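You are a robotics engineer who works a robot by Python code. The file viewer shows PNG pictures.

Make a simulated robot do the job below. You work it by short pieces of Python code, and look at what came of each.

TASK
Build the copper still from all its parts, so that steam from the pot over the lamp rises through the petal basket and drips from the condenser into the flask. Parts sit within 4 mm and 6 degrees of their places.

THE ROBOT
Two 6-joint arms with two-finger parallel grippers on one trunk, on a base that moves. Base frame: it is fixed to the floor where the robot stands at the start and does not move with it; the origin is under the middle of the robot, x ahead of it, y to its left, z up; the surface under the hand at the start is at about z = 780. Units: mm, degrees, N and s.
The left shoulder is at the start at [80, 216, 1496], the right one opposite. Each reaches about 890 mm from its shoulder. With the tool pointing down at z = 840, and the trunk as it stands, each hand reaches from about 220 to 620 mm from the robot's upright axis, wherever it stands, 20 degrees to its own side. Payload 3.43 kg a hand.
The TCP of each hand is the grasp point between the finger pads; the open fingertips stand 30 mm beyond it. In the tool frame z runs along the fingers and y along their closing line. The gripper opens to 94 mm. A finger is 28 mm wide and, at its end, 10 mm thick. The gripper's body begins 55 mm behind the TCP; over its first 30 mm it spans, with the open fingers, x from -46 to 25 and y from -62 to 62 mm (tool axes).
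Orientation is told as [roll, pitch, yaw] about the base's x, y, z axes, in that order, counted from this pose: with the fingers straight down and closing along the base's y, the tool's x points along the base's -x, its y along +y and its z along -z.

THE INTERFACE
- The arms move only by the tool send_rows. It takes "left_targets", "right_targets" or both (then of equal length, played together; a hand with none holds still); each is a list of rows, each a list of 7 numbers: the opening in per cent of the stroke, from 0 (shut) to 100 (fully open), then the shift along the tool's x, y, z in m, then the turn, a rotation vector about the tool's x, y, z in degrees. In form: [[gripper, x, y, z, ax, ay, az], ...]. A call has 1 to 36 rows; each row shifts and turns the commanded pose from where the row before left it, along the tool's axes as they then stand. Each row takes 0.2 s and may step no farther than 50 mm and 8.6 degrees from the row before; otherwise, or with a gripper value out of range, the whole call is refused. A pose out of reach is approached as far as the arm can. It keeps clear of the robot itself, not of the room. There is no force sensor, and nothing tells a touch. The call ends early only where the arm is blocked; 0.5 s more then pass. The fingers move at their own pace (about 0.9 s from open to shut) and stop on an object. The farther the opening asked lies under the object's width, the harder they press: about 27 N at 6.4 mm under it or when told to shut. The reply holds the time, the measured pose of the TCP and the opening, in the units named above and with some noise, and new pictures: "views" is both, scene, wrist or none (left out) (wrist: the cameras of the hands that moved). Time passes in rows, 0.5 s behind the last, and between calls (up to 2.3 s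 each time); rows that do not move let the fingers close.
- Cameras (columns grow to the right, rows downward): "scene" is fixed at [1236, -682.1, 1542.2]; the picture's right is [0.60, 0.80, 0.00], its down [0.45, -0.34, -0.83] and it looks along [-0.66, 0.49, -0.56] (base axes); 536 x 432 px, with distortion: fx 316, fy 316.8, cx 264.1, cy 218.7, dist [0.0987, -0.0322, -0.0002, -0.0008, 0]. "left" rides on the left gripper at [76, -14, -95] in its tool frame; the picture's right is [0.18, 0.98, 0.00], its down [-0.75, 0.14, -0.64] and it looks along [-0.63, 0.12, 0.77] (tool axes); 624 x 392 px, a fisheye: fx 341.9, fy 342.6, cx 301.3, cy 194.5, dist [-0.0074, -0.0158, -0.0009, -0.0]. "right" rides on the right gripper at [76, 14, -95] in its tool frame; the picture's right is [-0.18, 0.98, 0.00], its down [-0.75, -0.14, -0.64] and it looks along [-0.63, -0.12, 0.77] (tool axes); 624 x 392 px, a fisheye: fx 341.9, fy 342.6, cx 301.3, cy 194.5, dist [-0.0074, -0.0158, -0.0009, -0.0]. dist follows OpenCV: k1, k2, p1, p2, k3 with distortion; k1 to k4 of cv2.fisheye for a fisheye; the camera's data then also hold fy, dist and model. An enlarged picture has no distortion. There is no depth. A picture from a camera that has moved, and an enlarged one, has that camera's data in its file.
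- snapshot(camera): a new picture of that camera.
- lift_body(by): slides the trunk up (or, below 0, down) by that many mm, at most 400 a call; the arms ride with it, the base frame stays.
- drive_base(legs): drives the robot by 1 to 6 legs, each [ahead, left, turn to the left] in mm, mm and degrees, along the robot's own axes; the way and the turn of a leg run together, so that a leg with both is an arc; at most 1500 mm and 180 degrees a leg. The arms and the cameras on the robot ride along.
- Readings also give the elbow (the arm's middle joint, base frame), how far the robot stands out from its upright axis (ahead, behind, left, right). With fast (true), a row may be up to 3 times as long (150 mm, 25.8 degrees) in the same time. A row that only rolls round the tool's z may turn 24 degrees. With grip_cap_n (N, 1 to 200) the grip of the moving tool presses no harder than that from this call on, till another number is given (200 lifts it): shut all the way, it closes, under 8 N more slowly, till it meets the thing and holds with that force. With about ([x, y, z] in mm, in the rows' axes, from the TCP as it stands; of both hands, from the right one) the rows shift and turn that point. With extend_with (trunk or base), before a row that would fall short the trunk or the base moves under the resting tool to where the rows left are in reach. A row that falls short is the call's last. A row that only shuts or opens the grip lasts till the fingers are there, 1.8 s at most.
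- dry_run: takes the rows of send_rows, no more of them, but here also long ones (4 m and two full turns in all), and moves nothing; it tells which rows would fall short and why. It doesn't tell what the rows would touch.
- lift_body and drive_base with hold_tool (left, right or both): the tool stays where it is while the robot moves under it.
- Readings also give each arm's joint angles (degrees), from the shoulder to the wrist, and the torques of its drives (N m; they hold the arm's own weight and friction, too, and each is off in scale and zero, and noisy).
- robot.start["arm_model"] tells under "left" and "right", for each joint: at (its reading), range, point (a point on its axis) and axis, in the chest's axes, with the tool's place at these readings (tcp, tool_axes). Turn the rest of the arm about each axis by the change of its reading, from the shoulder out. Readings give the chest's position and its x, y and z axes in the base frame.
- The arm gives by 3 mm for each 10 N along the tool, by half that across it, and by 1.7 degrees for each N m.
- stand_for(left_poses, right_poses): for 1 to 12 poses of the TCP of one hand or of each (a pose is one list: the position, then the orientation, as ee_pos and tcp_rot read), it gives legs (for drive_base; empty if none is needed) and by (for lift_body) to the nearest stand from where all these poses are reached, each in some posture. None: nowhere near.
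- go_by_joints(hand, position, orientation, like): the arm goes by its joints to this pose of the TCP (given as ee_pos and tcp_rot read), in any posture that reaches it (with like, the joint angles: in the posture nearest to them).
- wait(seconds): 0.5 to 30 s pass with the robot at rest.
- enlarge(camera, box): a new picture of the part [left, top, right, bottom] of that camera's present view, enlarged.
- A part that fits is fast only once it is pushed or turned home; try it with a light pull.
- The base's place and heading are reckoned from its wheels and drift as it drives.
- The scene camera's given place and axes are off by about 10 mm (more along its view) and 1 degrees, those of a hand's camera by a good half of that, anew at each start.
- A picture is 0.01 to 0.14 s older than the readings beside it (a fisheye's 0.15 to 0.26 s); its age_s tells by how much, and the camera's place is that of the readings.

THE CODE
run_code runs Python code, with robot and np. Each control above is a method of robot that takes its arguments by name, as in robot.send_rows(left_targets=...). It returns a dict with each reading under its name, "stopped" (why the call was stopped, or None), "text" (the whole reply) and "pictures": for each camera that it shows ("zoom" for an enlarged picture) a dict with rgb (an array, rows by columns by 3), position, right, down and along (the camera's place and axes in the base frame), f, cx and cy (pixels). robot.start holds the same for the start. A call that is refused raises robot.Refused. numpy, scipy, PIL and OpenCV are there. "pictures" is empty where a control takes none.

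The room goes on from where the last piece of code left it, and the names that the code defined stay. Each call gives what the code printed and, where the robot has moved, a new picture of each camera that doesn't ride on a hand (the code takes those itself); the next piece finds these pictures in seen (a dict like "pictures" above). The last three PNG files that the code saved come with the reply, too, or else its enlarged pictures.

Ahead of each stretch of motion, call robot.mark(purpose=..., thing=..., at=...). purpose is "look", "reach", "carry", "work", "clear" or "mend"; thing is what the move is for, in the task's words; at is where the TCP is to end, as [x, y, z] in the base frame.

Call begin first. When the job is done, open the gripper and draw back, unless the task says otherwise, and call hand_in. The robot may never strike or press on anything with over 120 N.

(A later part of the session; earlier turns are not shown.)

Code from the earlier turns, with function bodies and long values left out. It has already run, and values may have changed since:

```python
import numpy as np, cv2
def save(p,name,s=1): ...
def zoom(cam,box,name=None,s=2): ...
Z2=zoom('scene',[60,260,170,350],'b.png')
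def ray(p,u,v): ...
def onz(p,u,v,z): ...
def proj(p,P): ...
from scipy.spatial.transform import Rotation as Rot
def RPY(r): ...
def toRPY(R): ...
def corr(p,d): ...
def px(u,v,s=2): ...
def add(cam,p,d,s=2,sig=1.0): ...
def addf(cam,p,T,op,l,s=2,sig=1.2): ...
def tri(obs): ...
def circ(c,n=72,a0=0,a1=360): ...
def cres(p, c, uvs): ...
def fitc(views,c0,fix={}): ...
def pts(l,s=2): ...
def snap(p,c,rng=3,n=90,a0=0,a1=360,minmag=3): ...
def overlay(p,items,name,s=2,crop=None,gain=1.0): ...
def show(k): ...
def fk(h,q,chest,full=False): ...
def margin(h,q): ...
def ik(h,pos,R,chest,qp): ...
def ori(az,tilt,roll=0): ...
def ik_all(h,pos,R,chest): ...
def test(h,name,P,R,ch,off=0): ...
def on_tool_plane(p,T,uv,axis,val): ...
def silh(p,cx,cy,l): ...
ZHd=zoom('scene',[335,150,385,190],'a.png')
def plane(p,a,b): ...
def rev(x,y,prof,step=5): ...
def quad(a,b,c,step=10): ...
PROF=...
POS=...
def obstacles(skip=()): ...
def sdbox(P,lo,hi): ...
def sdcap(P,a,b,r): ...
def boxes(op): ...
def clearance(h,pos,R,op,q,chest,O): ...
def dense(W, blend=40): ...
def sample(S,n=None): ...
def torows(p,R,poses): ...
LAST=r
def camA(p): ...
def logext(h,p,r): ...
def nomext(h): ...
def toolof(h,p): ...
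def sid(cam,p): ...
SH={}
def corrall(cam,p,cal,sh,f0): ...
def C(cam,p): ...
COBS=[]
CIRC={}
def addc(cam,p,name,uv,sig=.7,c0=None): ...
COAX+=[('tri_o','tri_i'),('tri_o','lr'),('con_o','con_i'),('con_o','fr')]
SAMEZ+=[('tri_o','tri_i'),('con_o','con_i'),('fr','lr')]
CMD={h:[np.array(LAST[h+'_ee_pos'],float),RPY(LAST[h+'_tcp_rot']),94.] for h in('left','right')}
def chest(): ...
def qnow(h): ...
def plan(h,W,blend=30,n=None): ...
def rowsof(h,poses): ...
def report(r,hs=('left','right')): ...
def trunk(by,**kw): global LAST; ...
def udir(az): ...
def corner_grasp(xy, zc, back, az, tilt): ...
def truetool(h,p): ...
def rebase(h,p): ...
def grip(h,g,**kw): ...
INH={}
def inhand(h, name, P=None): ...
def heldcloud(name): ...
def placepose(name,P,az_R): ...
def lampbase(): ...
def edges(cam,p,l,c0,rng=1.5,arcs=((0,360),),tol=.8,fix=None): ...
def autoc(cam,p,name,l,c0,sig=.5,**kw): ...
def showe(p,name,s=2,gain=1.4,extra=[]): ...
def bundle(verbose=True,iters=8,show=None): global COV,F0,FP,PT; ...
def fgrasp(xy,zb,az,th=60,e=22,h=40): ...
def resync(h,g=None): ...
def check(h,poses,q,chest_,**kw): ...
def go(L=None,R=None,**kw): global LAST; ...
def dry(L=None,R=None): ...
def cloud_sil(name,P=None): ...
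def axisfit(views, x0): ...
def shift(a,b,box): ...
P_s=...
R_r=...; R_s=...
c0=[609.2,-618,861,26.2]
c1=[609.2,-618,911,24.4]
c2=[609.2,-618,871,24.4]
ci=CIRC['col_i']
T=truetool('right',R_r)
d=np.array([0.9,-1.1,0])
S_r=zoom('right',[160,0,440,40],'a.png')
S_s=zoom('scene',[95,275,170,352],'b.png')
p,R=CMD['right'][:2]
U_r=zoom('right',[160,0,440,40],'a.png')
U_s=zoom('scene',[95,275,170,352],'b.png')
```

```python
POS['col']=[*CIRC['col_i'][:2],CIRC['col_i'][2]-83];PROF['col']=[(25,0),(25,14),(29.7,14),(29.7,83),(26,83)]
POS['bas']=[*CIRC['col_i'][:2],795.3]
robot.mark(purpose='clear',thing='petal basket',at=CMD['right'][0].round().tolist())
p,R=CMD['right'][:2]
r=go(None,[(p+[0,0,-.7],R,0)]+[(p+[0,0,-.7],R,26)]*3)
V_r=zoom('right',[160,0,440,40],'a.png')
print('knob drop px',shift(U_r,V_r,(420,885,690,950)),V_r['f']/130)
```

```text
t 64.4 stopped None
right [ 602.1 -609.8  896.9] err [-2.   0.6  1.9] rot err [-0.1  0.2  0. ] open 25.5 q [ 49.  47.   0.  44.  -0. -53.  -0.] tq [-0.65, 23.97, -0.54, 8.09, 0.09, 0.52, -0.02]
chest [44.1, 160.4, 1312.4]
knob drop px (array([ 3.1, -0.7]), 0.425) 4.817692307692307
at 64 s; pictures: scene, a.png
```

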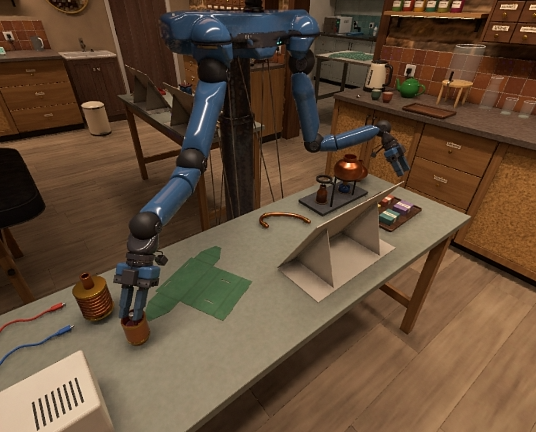

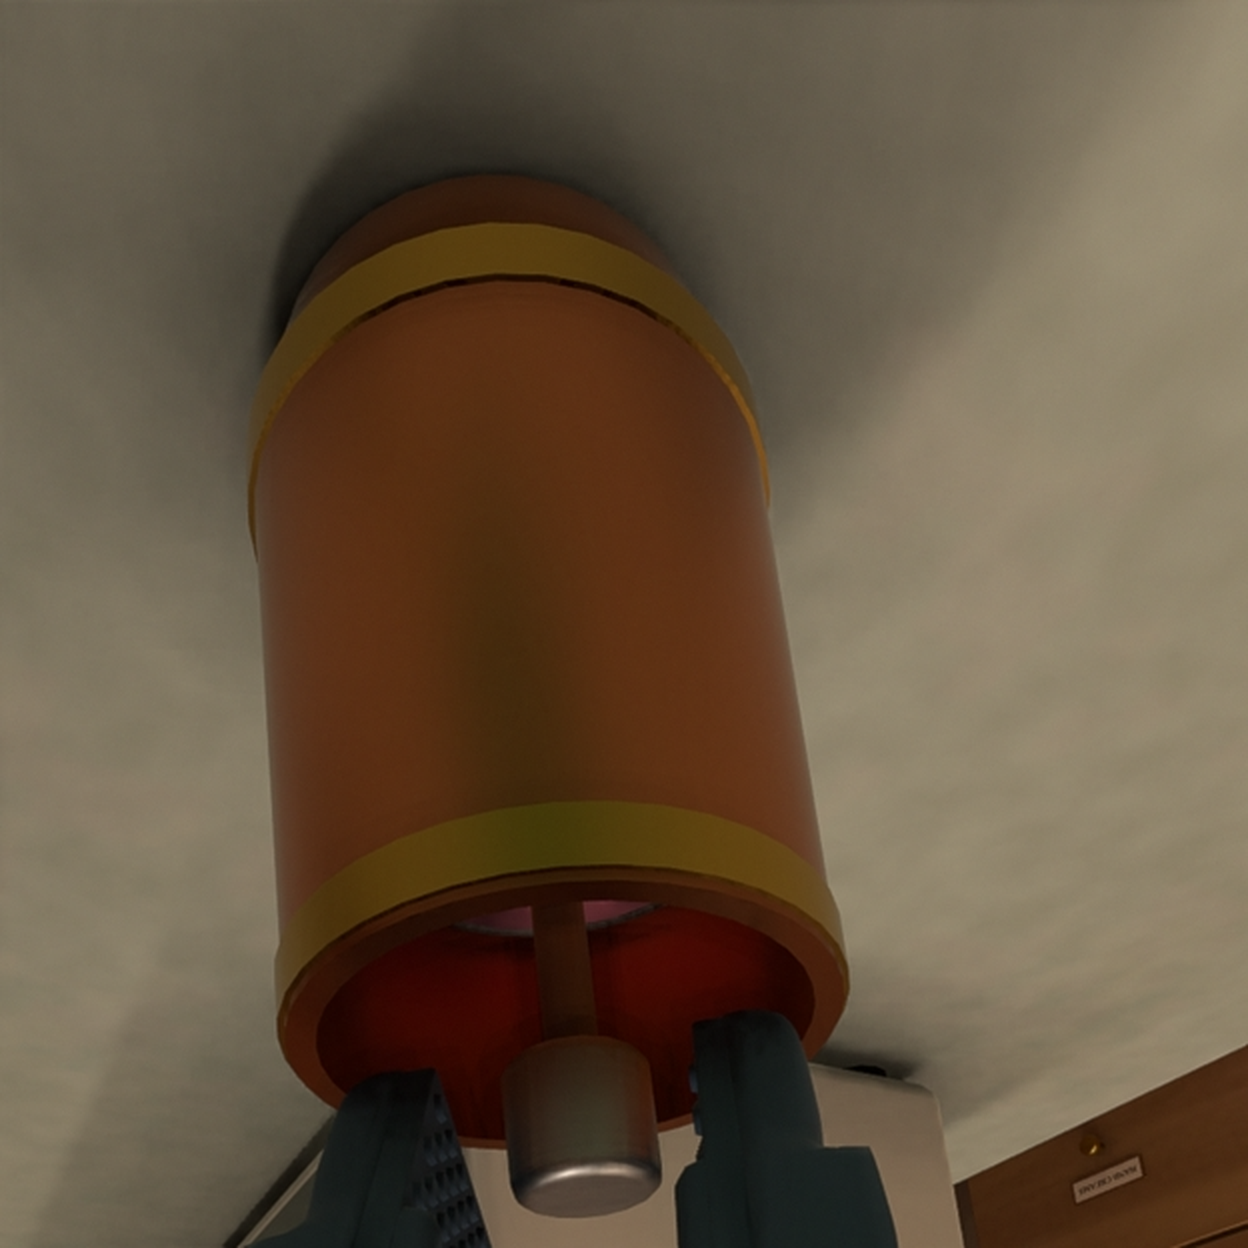

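```python
autoc('right',V_r,'col_i',[(317,1035),(400,945),(570,901),(740,925),(815,1005),(480,1138)],CIRC['col_i'],sig=.7,arcs=((20,240),))
bundle(False,show=['col_i','col_o']);pv=C('right',V_r);ci=CIRC['col_i']
fx={0:ci[0],1:ci[1]}
print('knob top',silh(pv,*ci[:2],[(586,1188)]))
print('spigot bottom',fitc([(pv,pts([(310,275),(380,208),(490,174),(600,205),(655,250)]))],[*ci[:2],780,25],fx))
print('band bottom',fitc([(pv,pts([(255,415),(300,320),(400,245),(500,222),(620,255),(720,335),(760,420)]))],[*ci[:2],794,30],fx))
T=truetool('right',V_r);print(T[0],T[0]-CMD['right'][0],np.degrees(Rot.from_matrix(T[1]@CMD['right'][1].T).as_rotvec()))
CMD['right'][0]=T[0].copy();CMD['right'][1]=T[1].copy()
POS['col']=[ci[0],ci[1],ci[2]-83.5]
pG,RG=fgrasp(POS['col'],ci[2]-83.5,-49,th=48,e=13,h=55)
p,R=CMD['right'][:2]
Rp=[(p+[0,0,3],R,50),(p+[0,0,5],R,80),(p+[0,0,5],R,80),(p+[0,0,4],R,80)];sv=list(CMD['right']);CMD['right']=list(Rp[-1])
Rp+=plan('right',[(pG,RG,80,13)],blend=22);CMD['right']=sv
check('right',Rp,qnow('right'),chest());print(robot.dry_run(right_targets=rowsof('right',Rp))['text'])
```

```text
right col_i [ 609.3 -616.7  863.2   25.6] 33
{'scene': array([-0.25,  1.11,  0.06, -0.13, -1.53, -6.39]), 'left': array([-0.97, -0.04,  0.24,  1.94, -3.86, -2.7 ]), 'right': array([-0.35,  0.28, -0.04,  4.22,  0.1 ,  7.56])} FP [ 13.69  30.12   0.87 779.28 798.41] F0 [ 0.19 -0.47  0.03]
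big [(('scene', 'p2o'), 2.6), ('sh', 2.5)]
col_i [ 610.6 -618.   862.7   25.8] [0.7 0.7 0.9 0.1]
col_o [ 610.7 -618.   862.7   29.3] [0.7 0.7 0.9 0.1]
knob top [(0.2, 879.0)]
spigot bottom (array([ 610.6, -618. ,  780.4,   24.2]), 0.6250882679477201)
band bottom (array([ 610.6, -618. ,  793.6,   29.1]), 0.8326510247216927)
[ 603.8 -610.7  896.5] [-0.3 -0.2  1.6] [-0.1  0.3  0. ]
right 10 rows; joint margin 33 (9, array([ 49.,  44.,   0.,  35.,   0., -31.,  -0.])) max step 5 end q [ 49.  44.   0.  35.   0. -31.  -0.] 
    {'col': (5.1, 'tip+', 0), 'bas': (14.9, 'tip+', 7)}
    mast dist (230, 9, 'upper')
every row is in reach
at 64 s; pictures: scene
```

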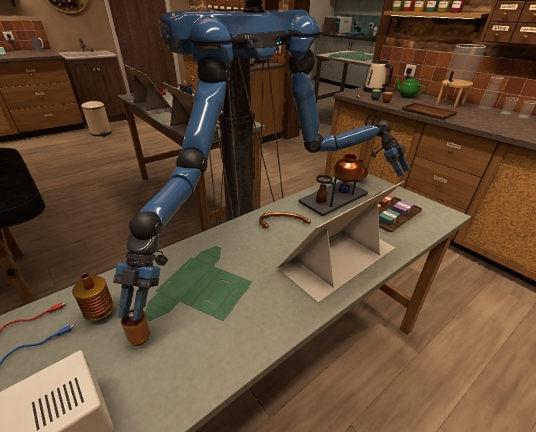

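```python
Rp=Rp[:3]+Rp[2:]
robot.mark(purpose='reach',thing='column with the petal basket',at=pG.round().tolist())
r=go(None,Rp)
W_r0=zoom('right',[130,0,470,290]);overlay(C('right',W_r0),cloud_sil('col'),'a.png',gain=1.3)
r=grip('right',0)
W_r=zoom('right',[130,0,470,290],'b.png')
```

```text
t 67.0 stopped None
right [ 603.  -609.1  843. ] err [-1.3  1.6  0.1] rot err [ 0.3 -0.2 -0. ] open 80.1 q [ 49.  43.   0.  37.   0. -32.  -0.] tq [-0.95, 22.98, -0.46, 8.21, 0.02, 0.59, 0.03]
chest [44.0, 160.3, 1312.4]
t 68.8 stopped None
right [ 603.2 -609.   843.4] err [-1.1  1.7  0.5] rot err [ 0.3 -0.2 -0.1] open 62.1 q [ 49.  43.   0.  37.   1. -32.  -0.] tq [-1.31, 22.69, -0.61, 7.65, 0.12, 0.56, -0.04]
chest [43.8, 160.4, 1312.4]
at 69 s; pictures: scene, a.png, b.png
```

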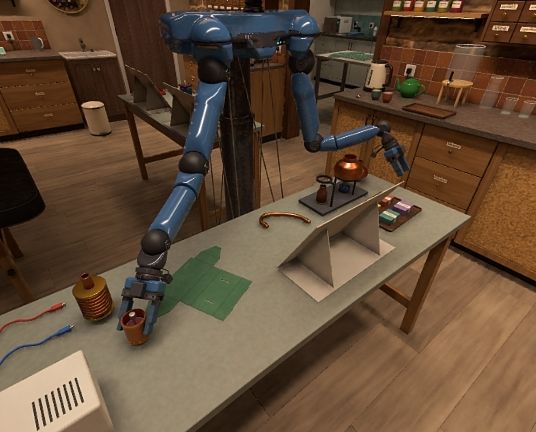

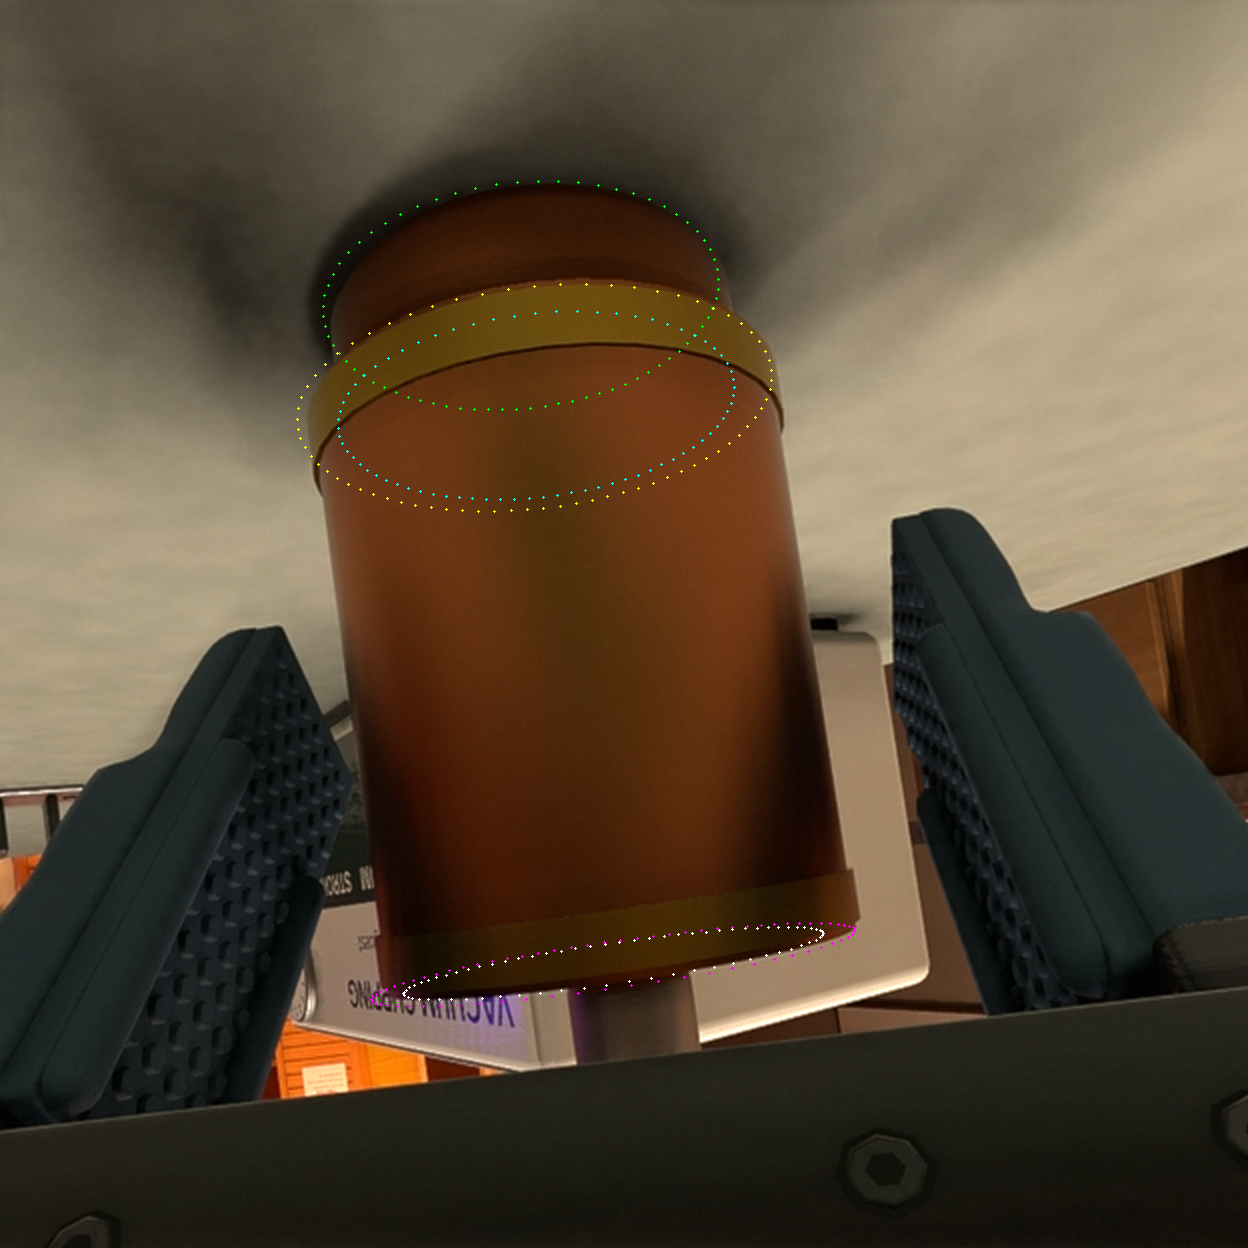

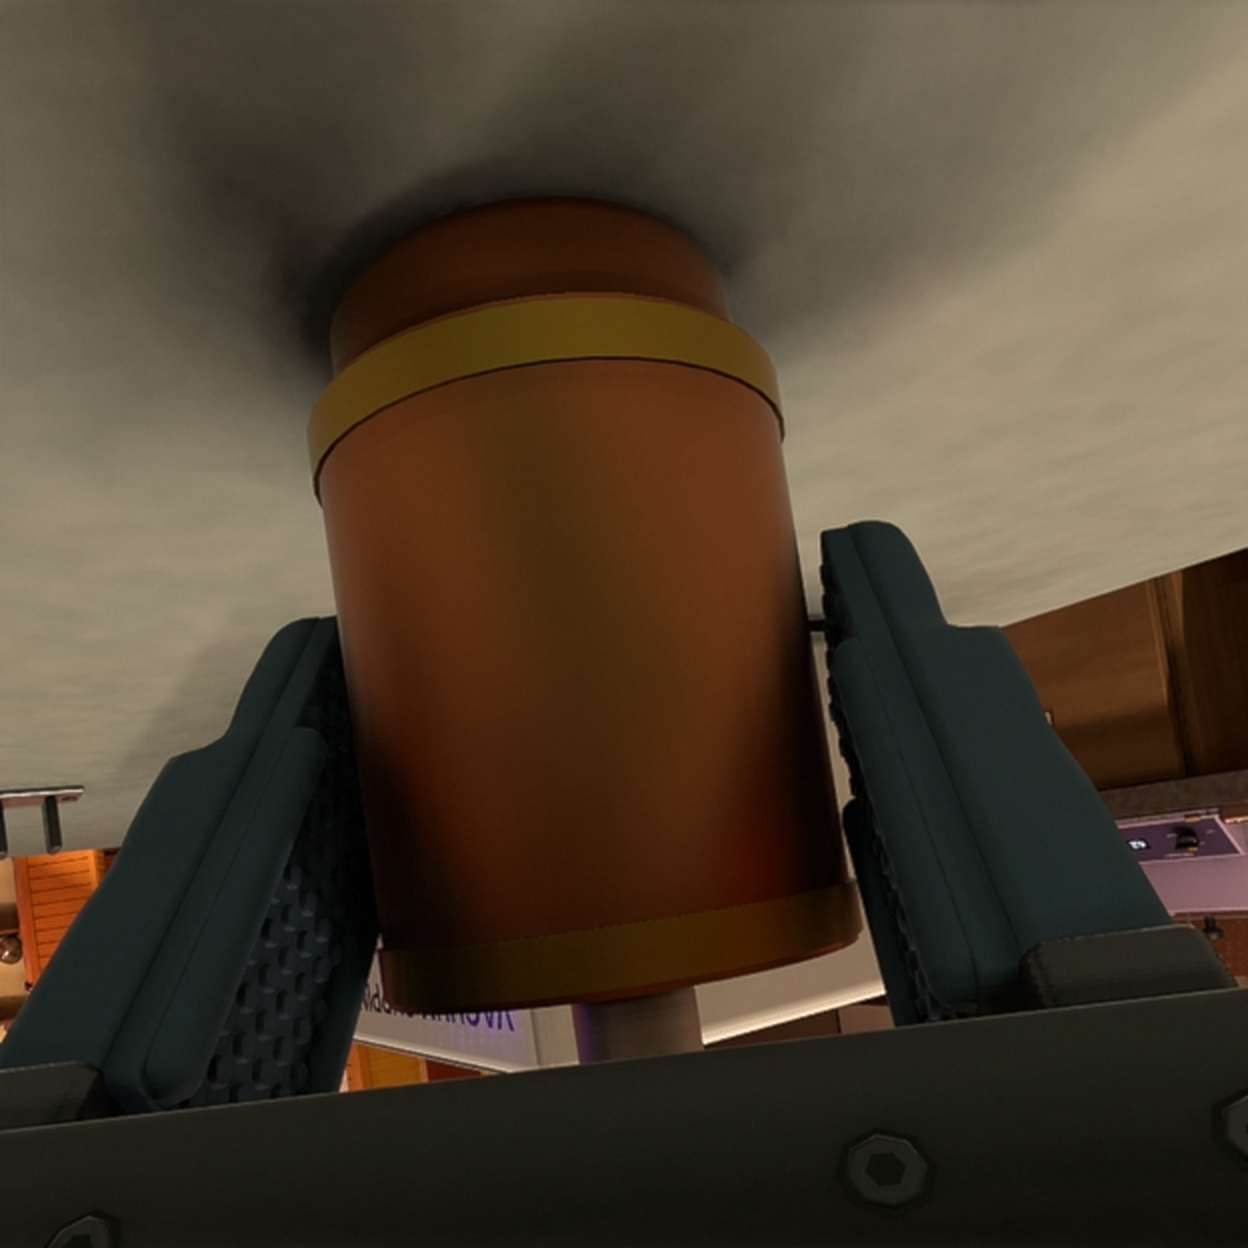

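```python
t_,Rr=inhand('right','col',np.array(POS['col'])+[0,0,1.6]);INH['col']=(t_*[1,0,1],Rr);hc=heldcloud('col')
PN=CIRC['p2i'].copy();print(PN)
RD=ori(66,48);pD=placepose('col',[*PN[:2],PN[2]+10],RD);p=CMD['right'][0]
Rp=plan('right',[(p+[-12,16,50],RG,0,20),(np.array([560,-300,960.]),ori(-28,48),0,42),(np.array([545,60,1030.]),ori(20,48),0,42),(pD+[14,-45,22],ori(60,48),0,40),(pD+[0,0,12],RD,0,20),(pD,RD,0,9)],blend=26)
q=check('right',Rp,qnow('right'),chest(),skip=['bas','col'],held=(62,hc))
check('right',[(pD-[0,0,25],RD,80)],q,chest(),skip=['bas','col'])
t=robot.dry_run(right_targets=rowsof('right',Rp[:35]+[(pD-[0,0,26],RD,0)]))['text'];print(t,len(Rp))
```

```text
[426.8 428.2 972.4  26. ]
right 33 rows; joint margin 9 (20, array([-19.,   2.,   0., 138.,   5., -92.,  -4.])) max step 11 end q [-55.  20.   0. 115.   8. -87.  -8.] 
    {'held-pot': (9.7, '', 32)}
    mast dist (190, 32, 'upper')
right 1 rows; joint margin 32 (0, array([-55.,  18.,   0., 113.,   8., -83.,  -9.])) max step 4 end q [-55.  18.   0. 113.   8. -83.  -9.] 
    {'pot': (19.6, 'tip+', 0)}
    mast dist (190, 0, 'upper')
every row is in reach 33
at 69 s; pictures: scene
```

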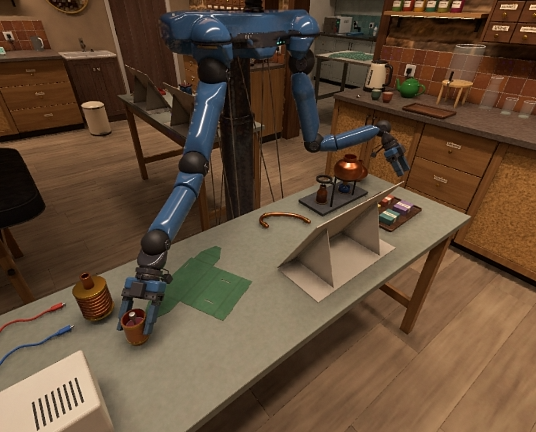

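```python
robot.mark(purpose='carry',thing='column with the petal basket',at=(pD-[0,0,24]).round().tolist())
r=go(None,Rp)
X_r=zoom('right',[130,0,470,290]);X_r2=zoom('right',[170,0,430,100]);X_s=zoom('scene',[325,122,375,172])
b_=CMD['right'][0]+CMD['right'][1]@INH['col'][0]
its=[CIRC['p2o'],CIRC['p2i'],[*b_,24.3],[*b_[:2],b_[2]+83.5,29.3]]
overlay(C('right',X_r2),its,'a.png',gain=1.5);overlay(C('scene',X_s),its,'b.png',gain=1.5);save(X_r,'c.png',2)
```

```text
t 76.4 stopped None
right [ 419.5  419.7 1047.4] err [-3.4  0.3  2.9] rot err [-0.  -0.3 -0.1] open 62.1 q [-55.  20.   0. 115.   8. -88.  -8.] tq [0.0, 16.64, -0.63, 7.85, 0.35, 0.84, -0.03]
chest [44.2, 160.7, 1312.4]
at 76 s; pictures: scene, a.png, b.png, c.png
```

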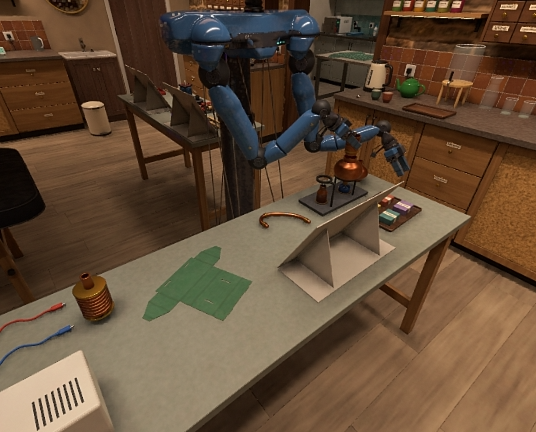

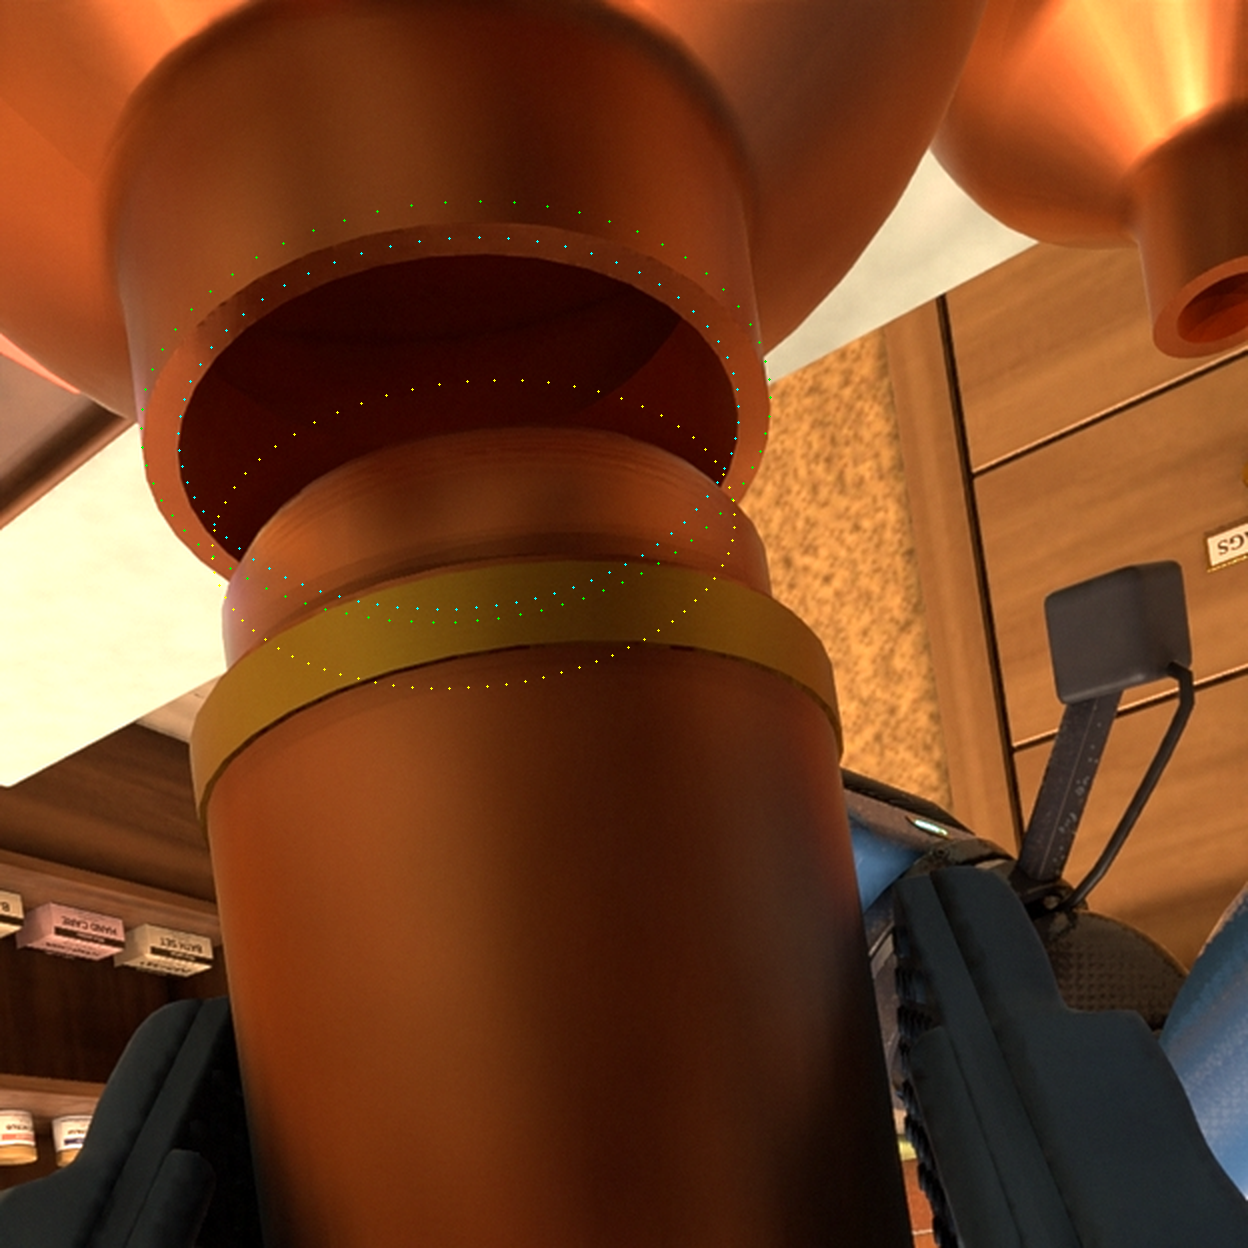

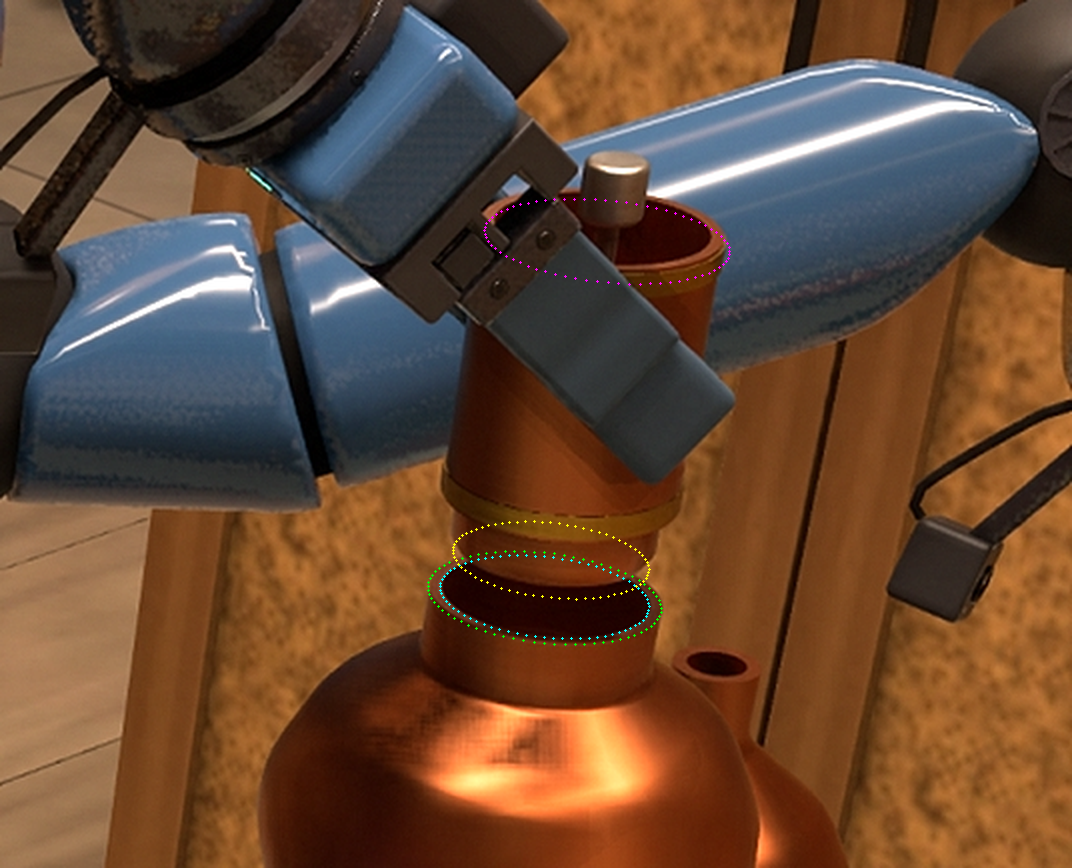

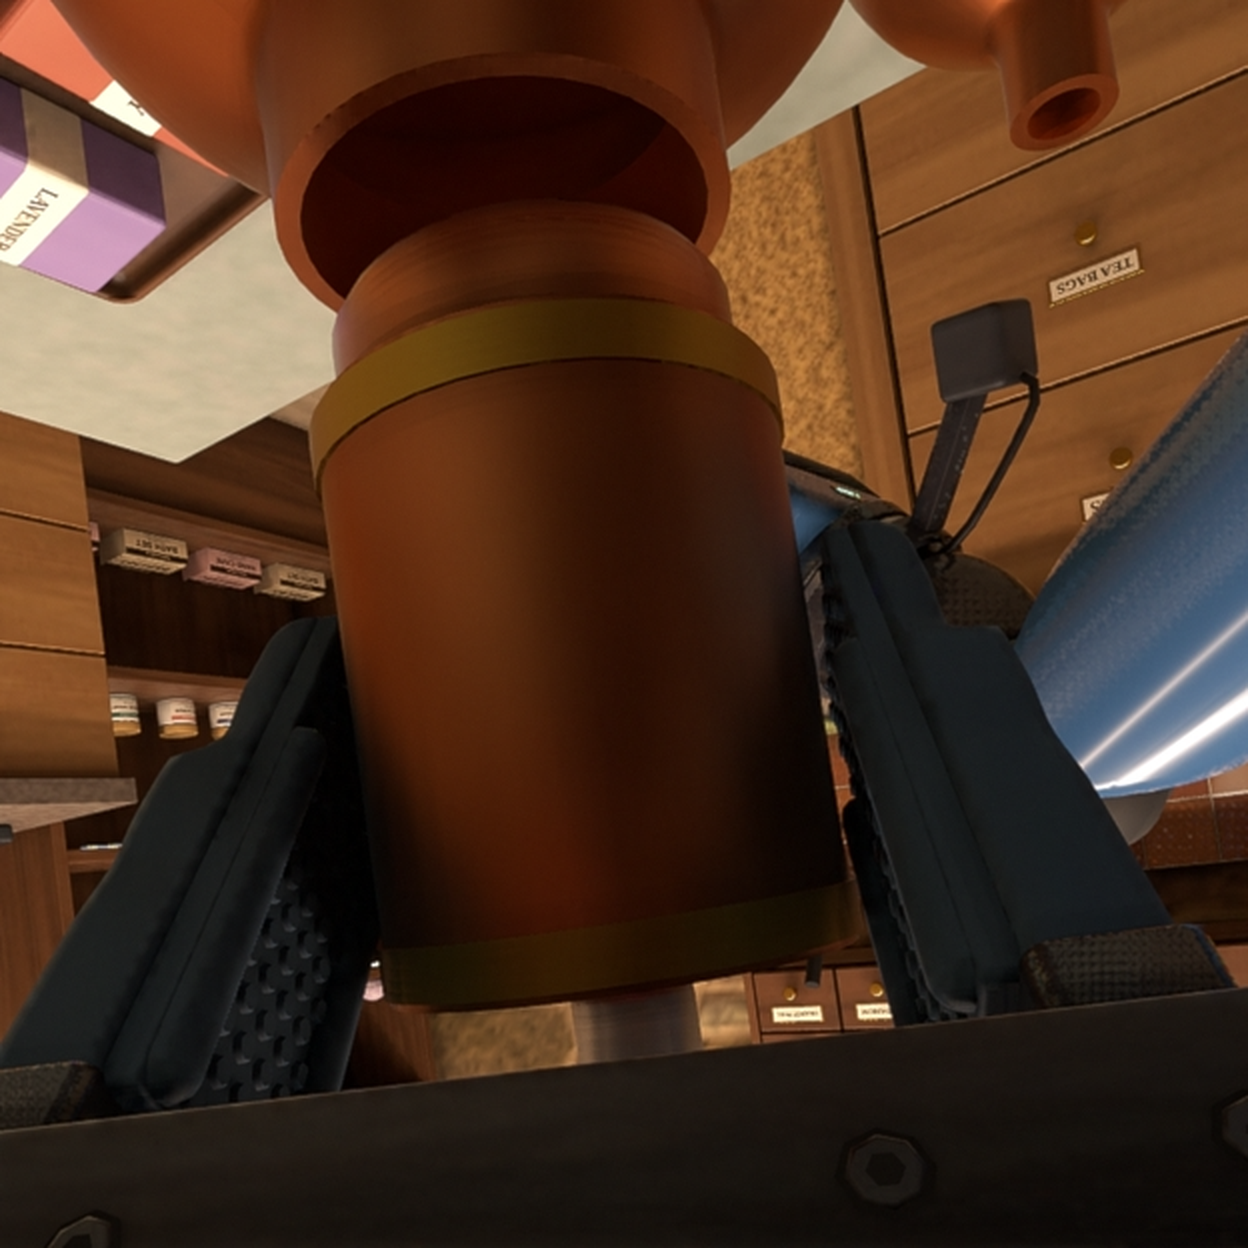

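```python
COBS[:]=[o for o in COBS if not(o[1] is P_s and o[2]=='p2o')]
autoc('right',X_r2,'p2i',[(179,455),(250,315),(480,254),(660,300),(738,420)],CIRC['p2i'],sig=.7,arcs=((130,360),))
autoc('right',X_r2,'p2o',[(142,450),(165,520),(480,223),(769,410),(750,485),(300,252)],CIRC['p2o'],sig=1,arcs=((110,380),))
add('right',X_r,dict(tc=(177,462)),sig=1.2)
h0=[369,590,890,12.7]
autoc('right',X_r,'head_o',[(1010,132),(1050,88),(1117,90),(1080,137),(1035,150)],h0,sig=.7)
autoc('right',X_r,'head_i',[(1028,128),(1055,96),(1099,97),(1070,131)],h0,sig=.7,rng=1)
autoc('scene',ZHd,'head_o',[(488,226),(543,204),(599,228),(543,250)],h0,sig=1)
autoc('scene',ZHd,'head_i',[(506,226),(543,211),(585,229),(547,244)],h0,sig=1)
COAX.append(('head_o','head_i'));SAMEZ.append(('head_o','head_i'))
b0=[*b_[:2],b_[2]+23,29.7]
autoc('right',X_r2,'hc_band',[(203,815),(260,735),(400,668),(580,641),(720,655),(820,710)],b0,sig=.7,arcs=((180,310),))
autoc('scene',X_s,'hc_band',[(447,472),(500,504),(580,517),(650,512),(680,497)],b0,sig=.7,arcs=((-120,15),),rng=1)
bundle(False,show=['p2i','p2o','hc_band','head_o','head_i','tri_o']);print(SH[sid('right',X_r)])
pr_=C('right',X_r2);ps=C('scene',X_s);prr=C('right',X_r)
print('neck  ',axisfit([(pr_,[((142,445),(769,410))]),(ps,[((425,610),(659,625))])],None))
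print('spigot',axisfit([(pr_,[((224,630),(768,575))]),(ps,[((452,530),(656,545))])],None))
print('band  ',axisfit([(pr_,[((193,760),(838,715))]),(ps,[((442,480),(683,503))])],None))
print('top   ',axisfit([(prr,[((383,975),(860,910))]),(ps,[((483,222),(728,240))])],None))
print('spigot bottom',fitc([(pr_,pts([(300,490),(400,443),(520,426),(620,435),(700,470)]))],[426,429,985,23.5],{3:23.6}))
T=truetool('right',X_r);print(T[0],T[0]-CMD['right'][0],np.degrees(Rot.from_matrix(T[1]@CMD['right'][1].T).as_rotvec()),T[0]+T[1]@INH['col'][0])
showe(X_r2,'a.png');showe(X_s,'b.png')
```

```text
right p2i [428.1 429.8 972.4  26.4] 35
right p2o [428.2 430.  972.2  29.5] 32
right head_o [368.3 590.7 890.   12.3] 55
right head_i [368.3 590.7 890.    8.3] 60
scene head_o [370.9 590.2 890.   12.5] 56
scene head_i [370.9 590.1 890.    8.4] 60
right hc_band [ 426.4  430.1 1005.4   29.4] 15
scene hc_band [ 422.9  429.9 1005.4   31.8] 18
{'scene': array([-0.31,  1.08,  0.05,  0.63, -2.88, -6.77]), 'left': array([-0.99, -0.06,  0.23,  1.98, -3.8 , -2.79]), 'right': array([-0.39,  0.3 ,  0.01,  4.16,  0.11,  7.27])} FP [ 13.71  29.97   0.9  779.53 798.41] F0 [ 0.08 -0.36  0.05]
big [(('scene', 'hc_band'), 4.2)]
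hc_band [ 425.3  428.6 1005.2   29. ] [0.5 0.7 0.6 0.2]
head_i [367.8 594.4 887.6   8.4] [0.7 1.2 0.8 0.1]
head_o [367.8 594.4 887.6  12.5] [0.7 1.2 0.8 0.1]
p2i [426.8 428.3 972.7  26.1] [0.5 0.7 0.7 0.1]
p2o [426.8 428.3 972.7  29.1] [0.5 0.7 0.7 0.1]
tri_o [425.9 427.9 884.4  55.8] [0.6 0.4 0.6 0.1]
[-0.   0.   0.1 -0.1 -0.8 -0.2]
neck   [427.  428.4]
spigot [425.8 429.3]
band   [425.7 429.5]
top    [424.8 429.6]
spigot bottom (array([424.5, 427.4, 986. ,  23.6]), 0.12767435335636151)
[ 419.9  418.7 1048.3] [-2.9 -0.7  3.8] [ 0.  -0.2  0.1] [424.1 427.6 986.2]
at 76 s; pictures: a.png, b.png
```

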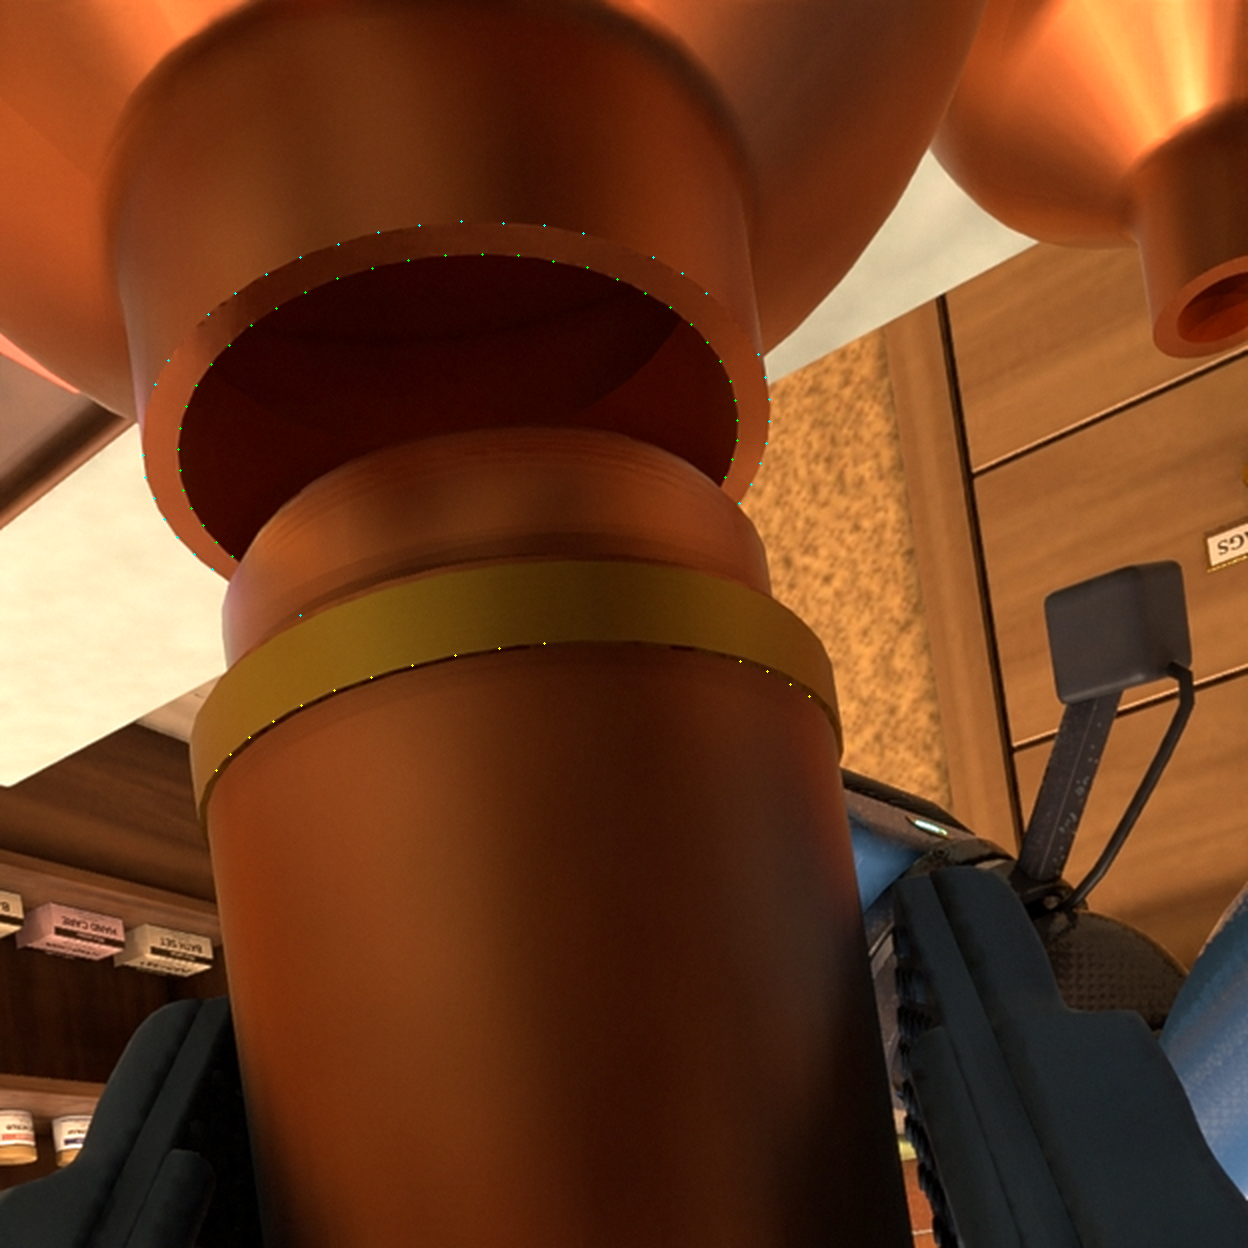

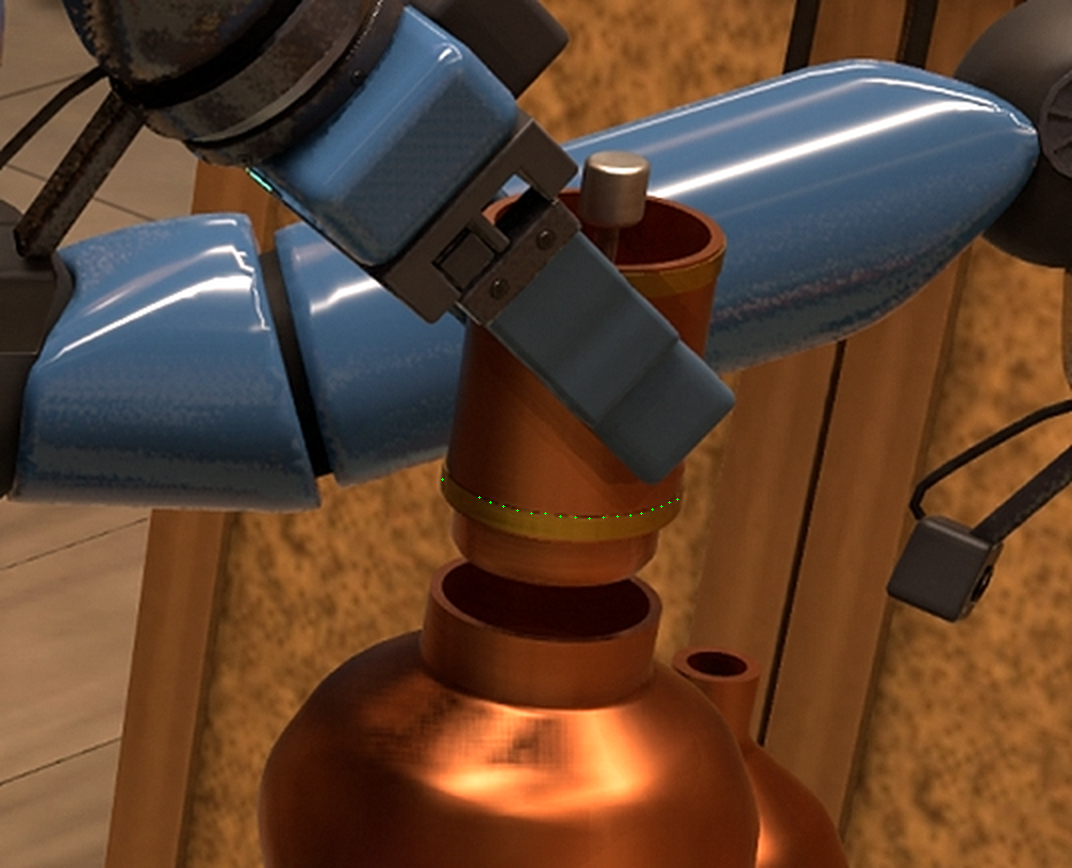

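```python
COBS[:]=[o for o in COBS if o[2]!='hc_band']
CMD['right'][0]=T[0].copy();p,R=CMD['right'][:2];d=np.array([1.3,-.8,0])
tq0=np.array(LAST['right_joint torques'])
r=go(None,plan('right',[(p+d+[0,0,-6],R,0,5),(p+d+[0,0,-20],R,0,6)],blend=12))
Y_r=zoom('right',[170,0,430,100],'a.png');Y_s=zoom('scene',[325,122,375,172])
dt=np.array(r['right_joint torques'])-tq0;print(dt)
if abs(dt[1])<2.2 and abs(dt[3])<1.4:
    r=go(None,plan('right',[(p+d+[0,0,-28.5],R,0,4)],blend=10))
    Y_r2=zoom('right',[170,0,430,100],'b.png');Y_s2=zoom('scene',[325,122,375,172],'c.png')
    print(shift(Y_s,Y_s2,(500,250,730,480)),Y_s['f']/1480*.92)
```

```text
t 77.8 stopped None
right [ 420.4  417.9 1027.1] err [-0.8 -0.  -1.2] rot err [-0.  -0.3 -0.1] open 62.1 q [-55.  18.   0. 114.   8. -84.  -8.] tq [-0.54, 16.64, -0.52, 7.63, 0.25, 0.93, -0.07]
chest [44.2, 160.8, 1312.4]
[-0.5  0.   0.1 -0.2 -0.1  0.1 -0. ]
t 78.7 stopped None
right [ 421.   419.1 1022.5] err [-0.2  1.2  2.7] rot err [ 0.5 -0.1  0.3] open 62.1 q [-55.  18.   0. 113.   8. -83.  -9.] tq [-0.45, 11.07, -0.55, 4.54, 0.3, -0.21, -0.09]
chest [43.8, 160.6, 1312.6]
(array([-1.2, 11.3]), 0.969) 1.7284189189189192
at 79 s; pictures: scene, a.png, b.png, c.png
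```

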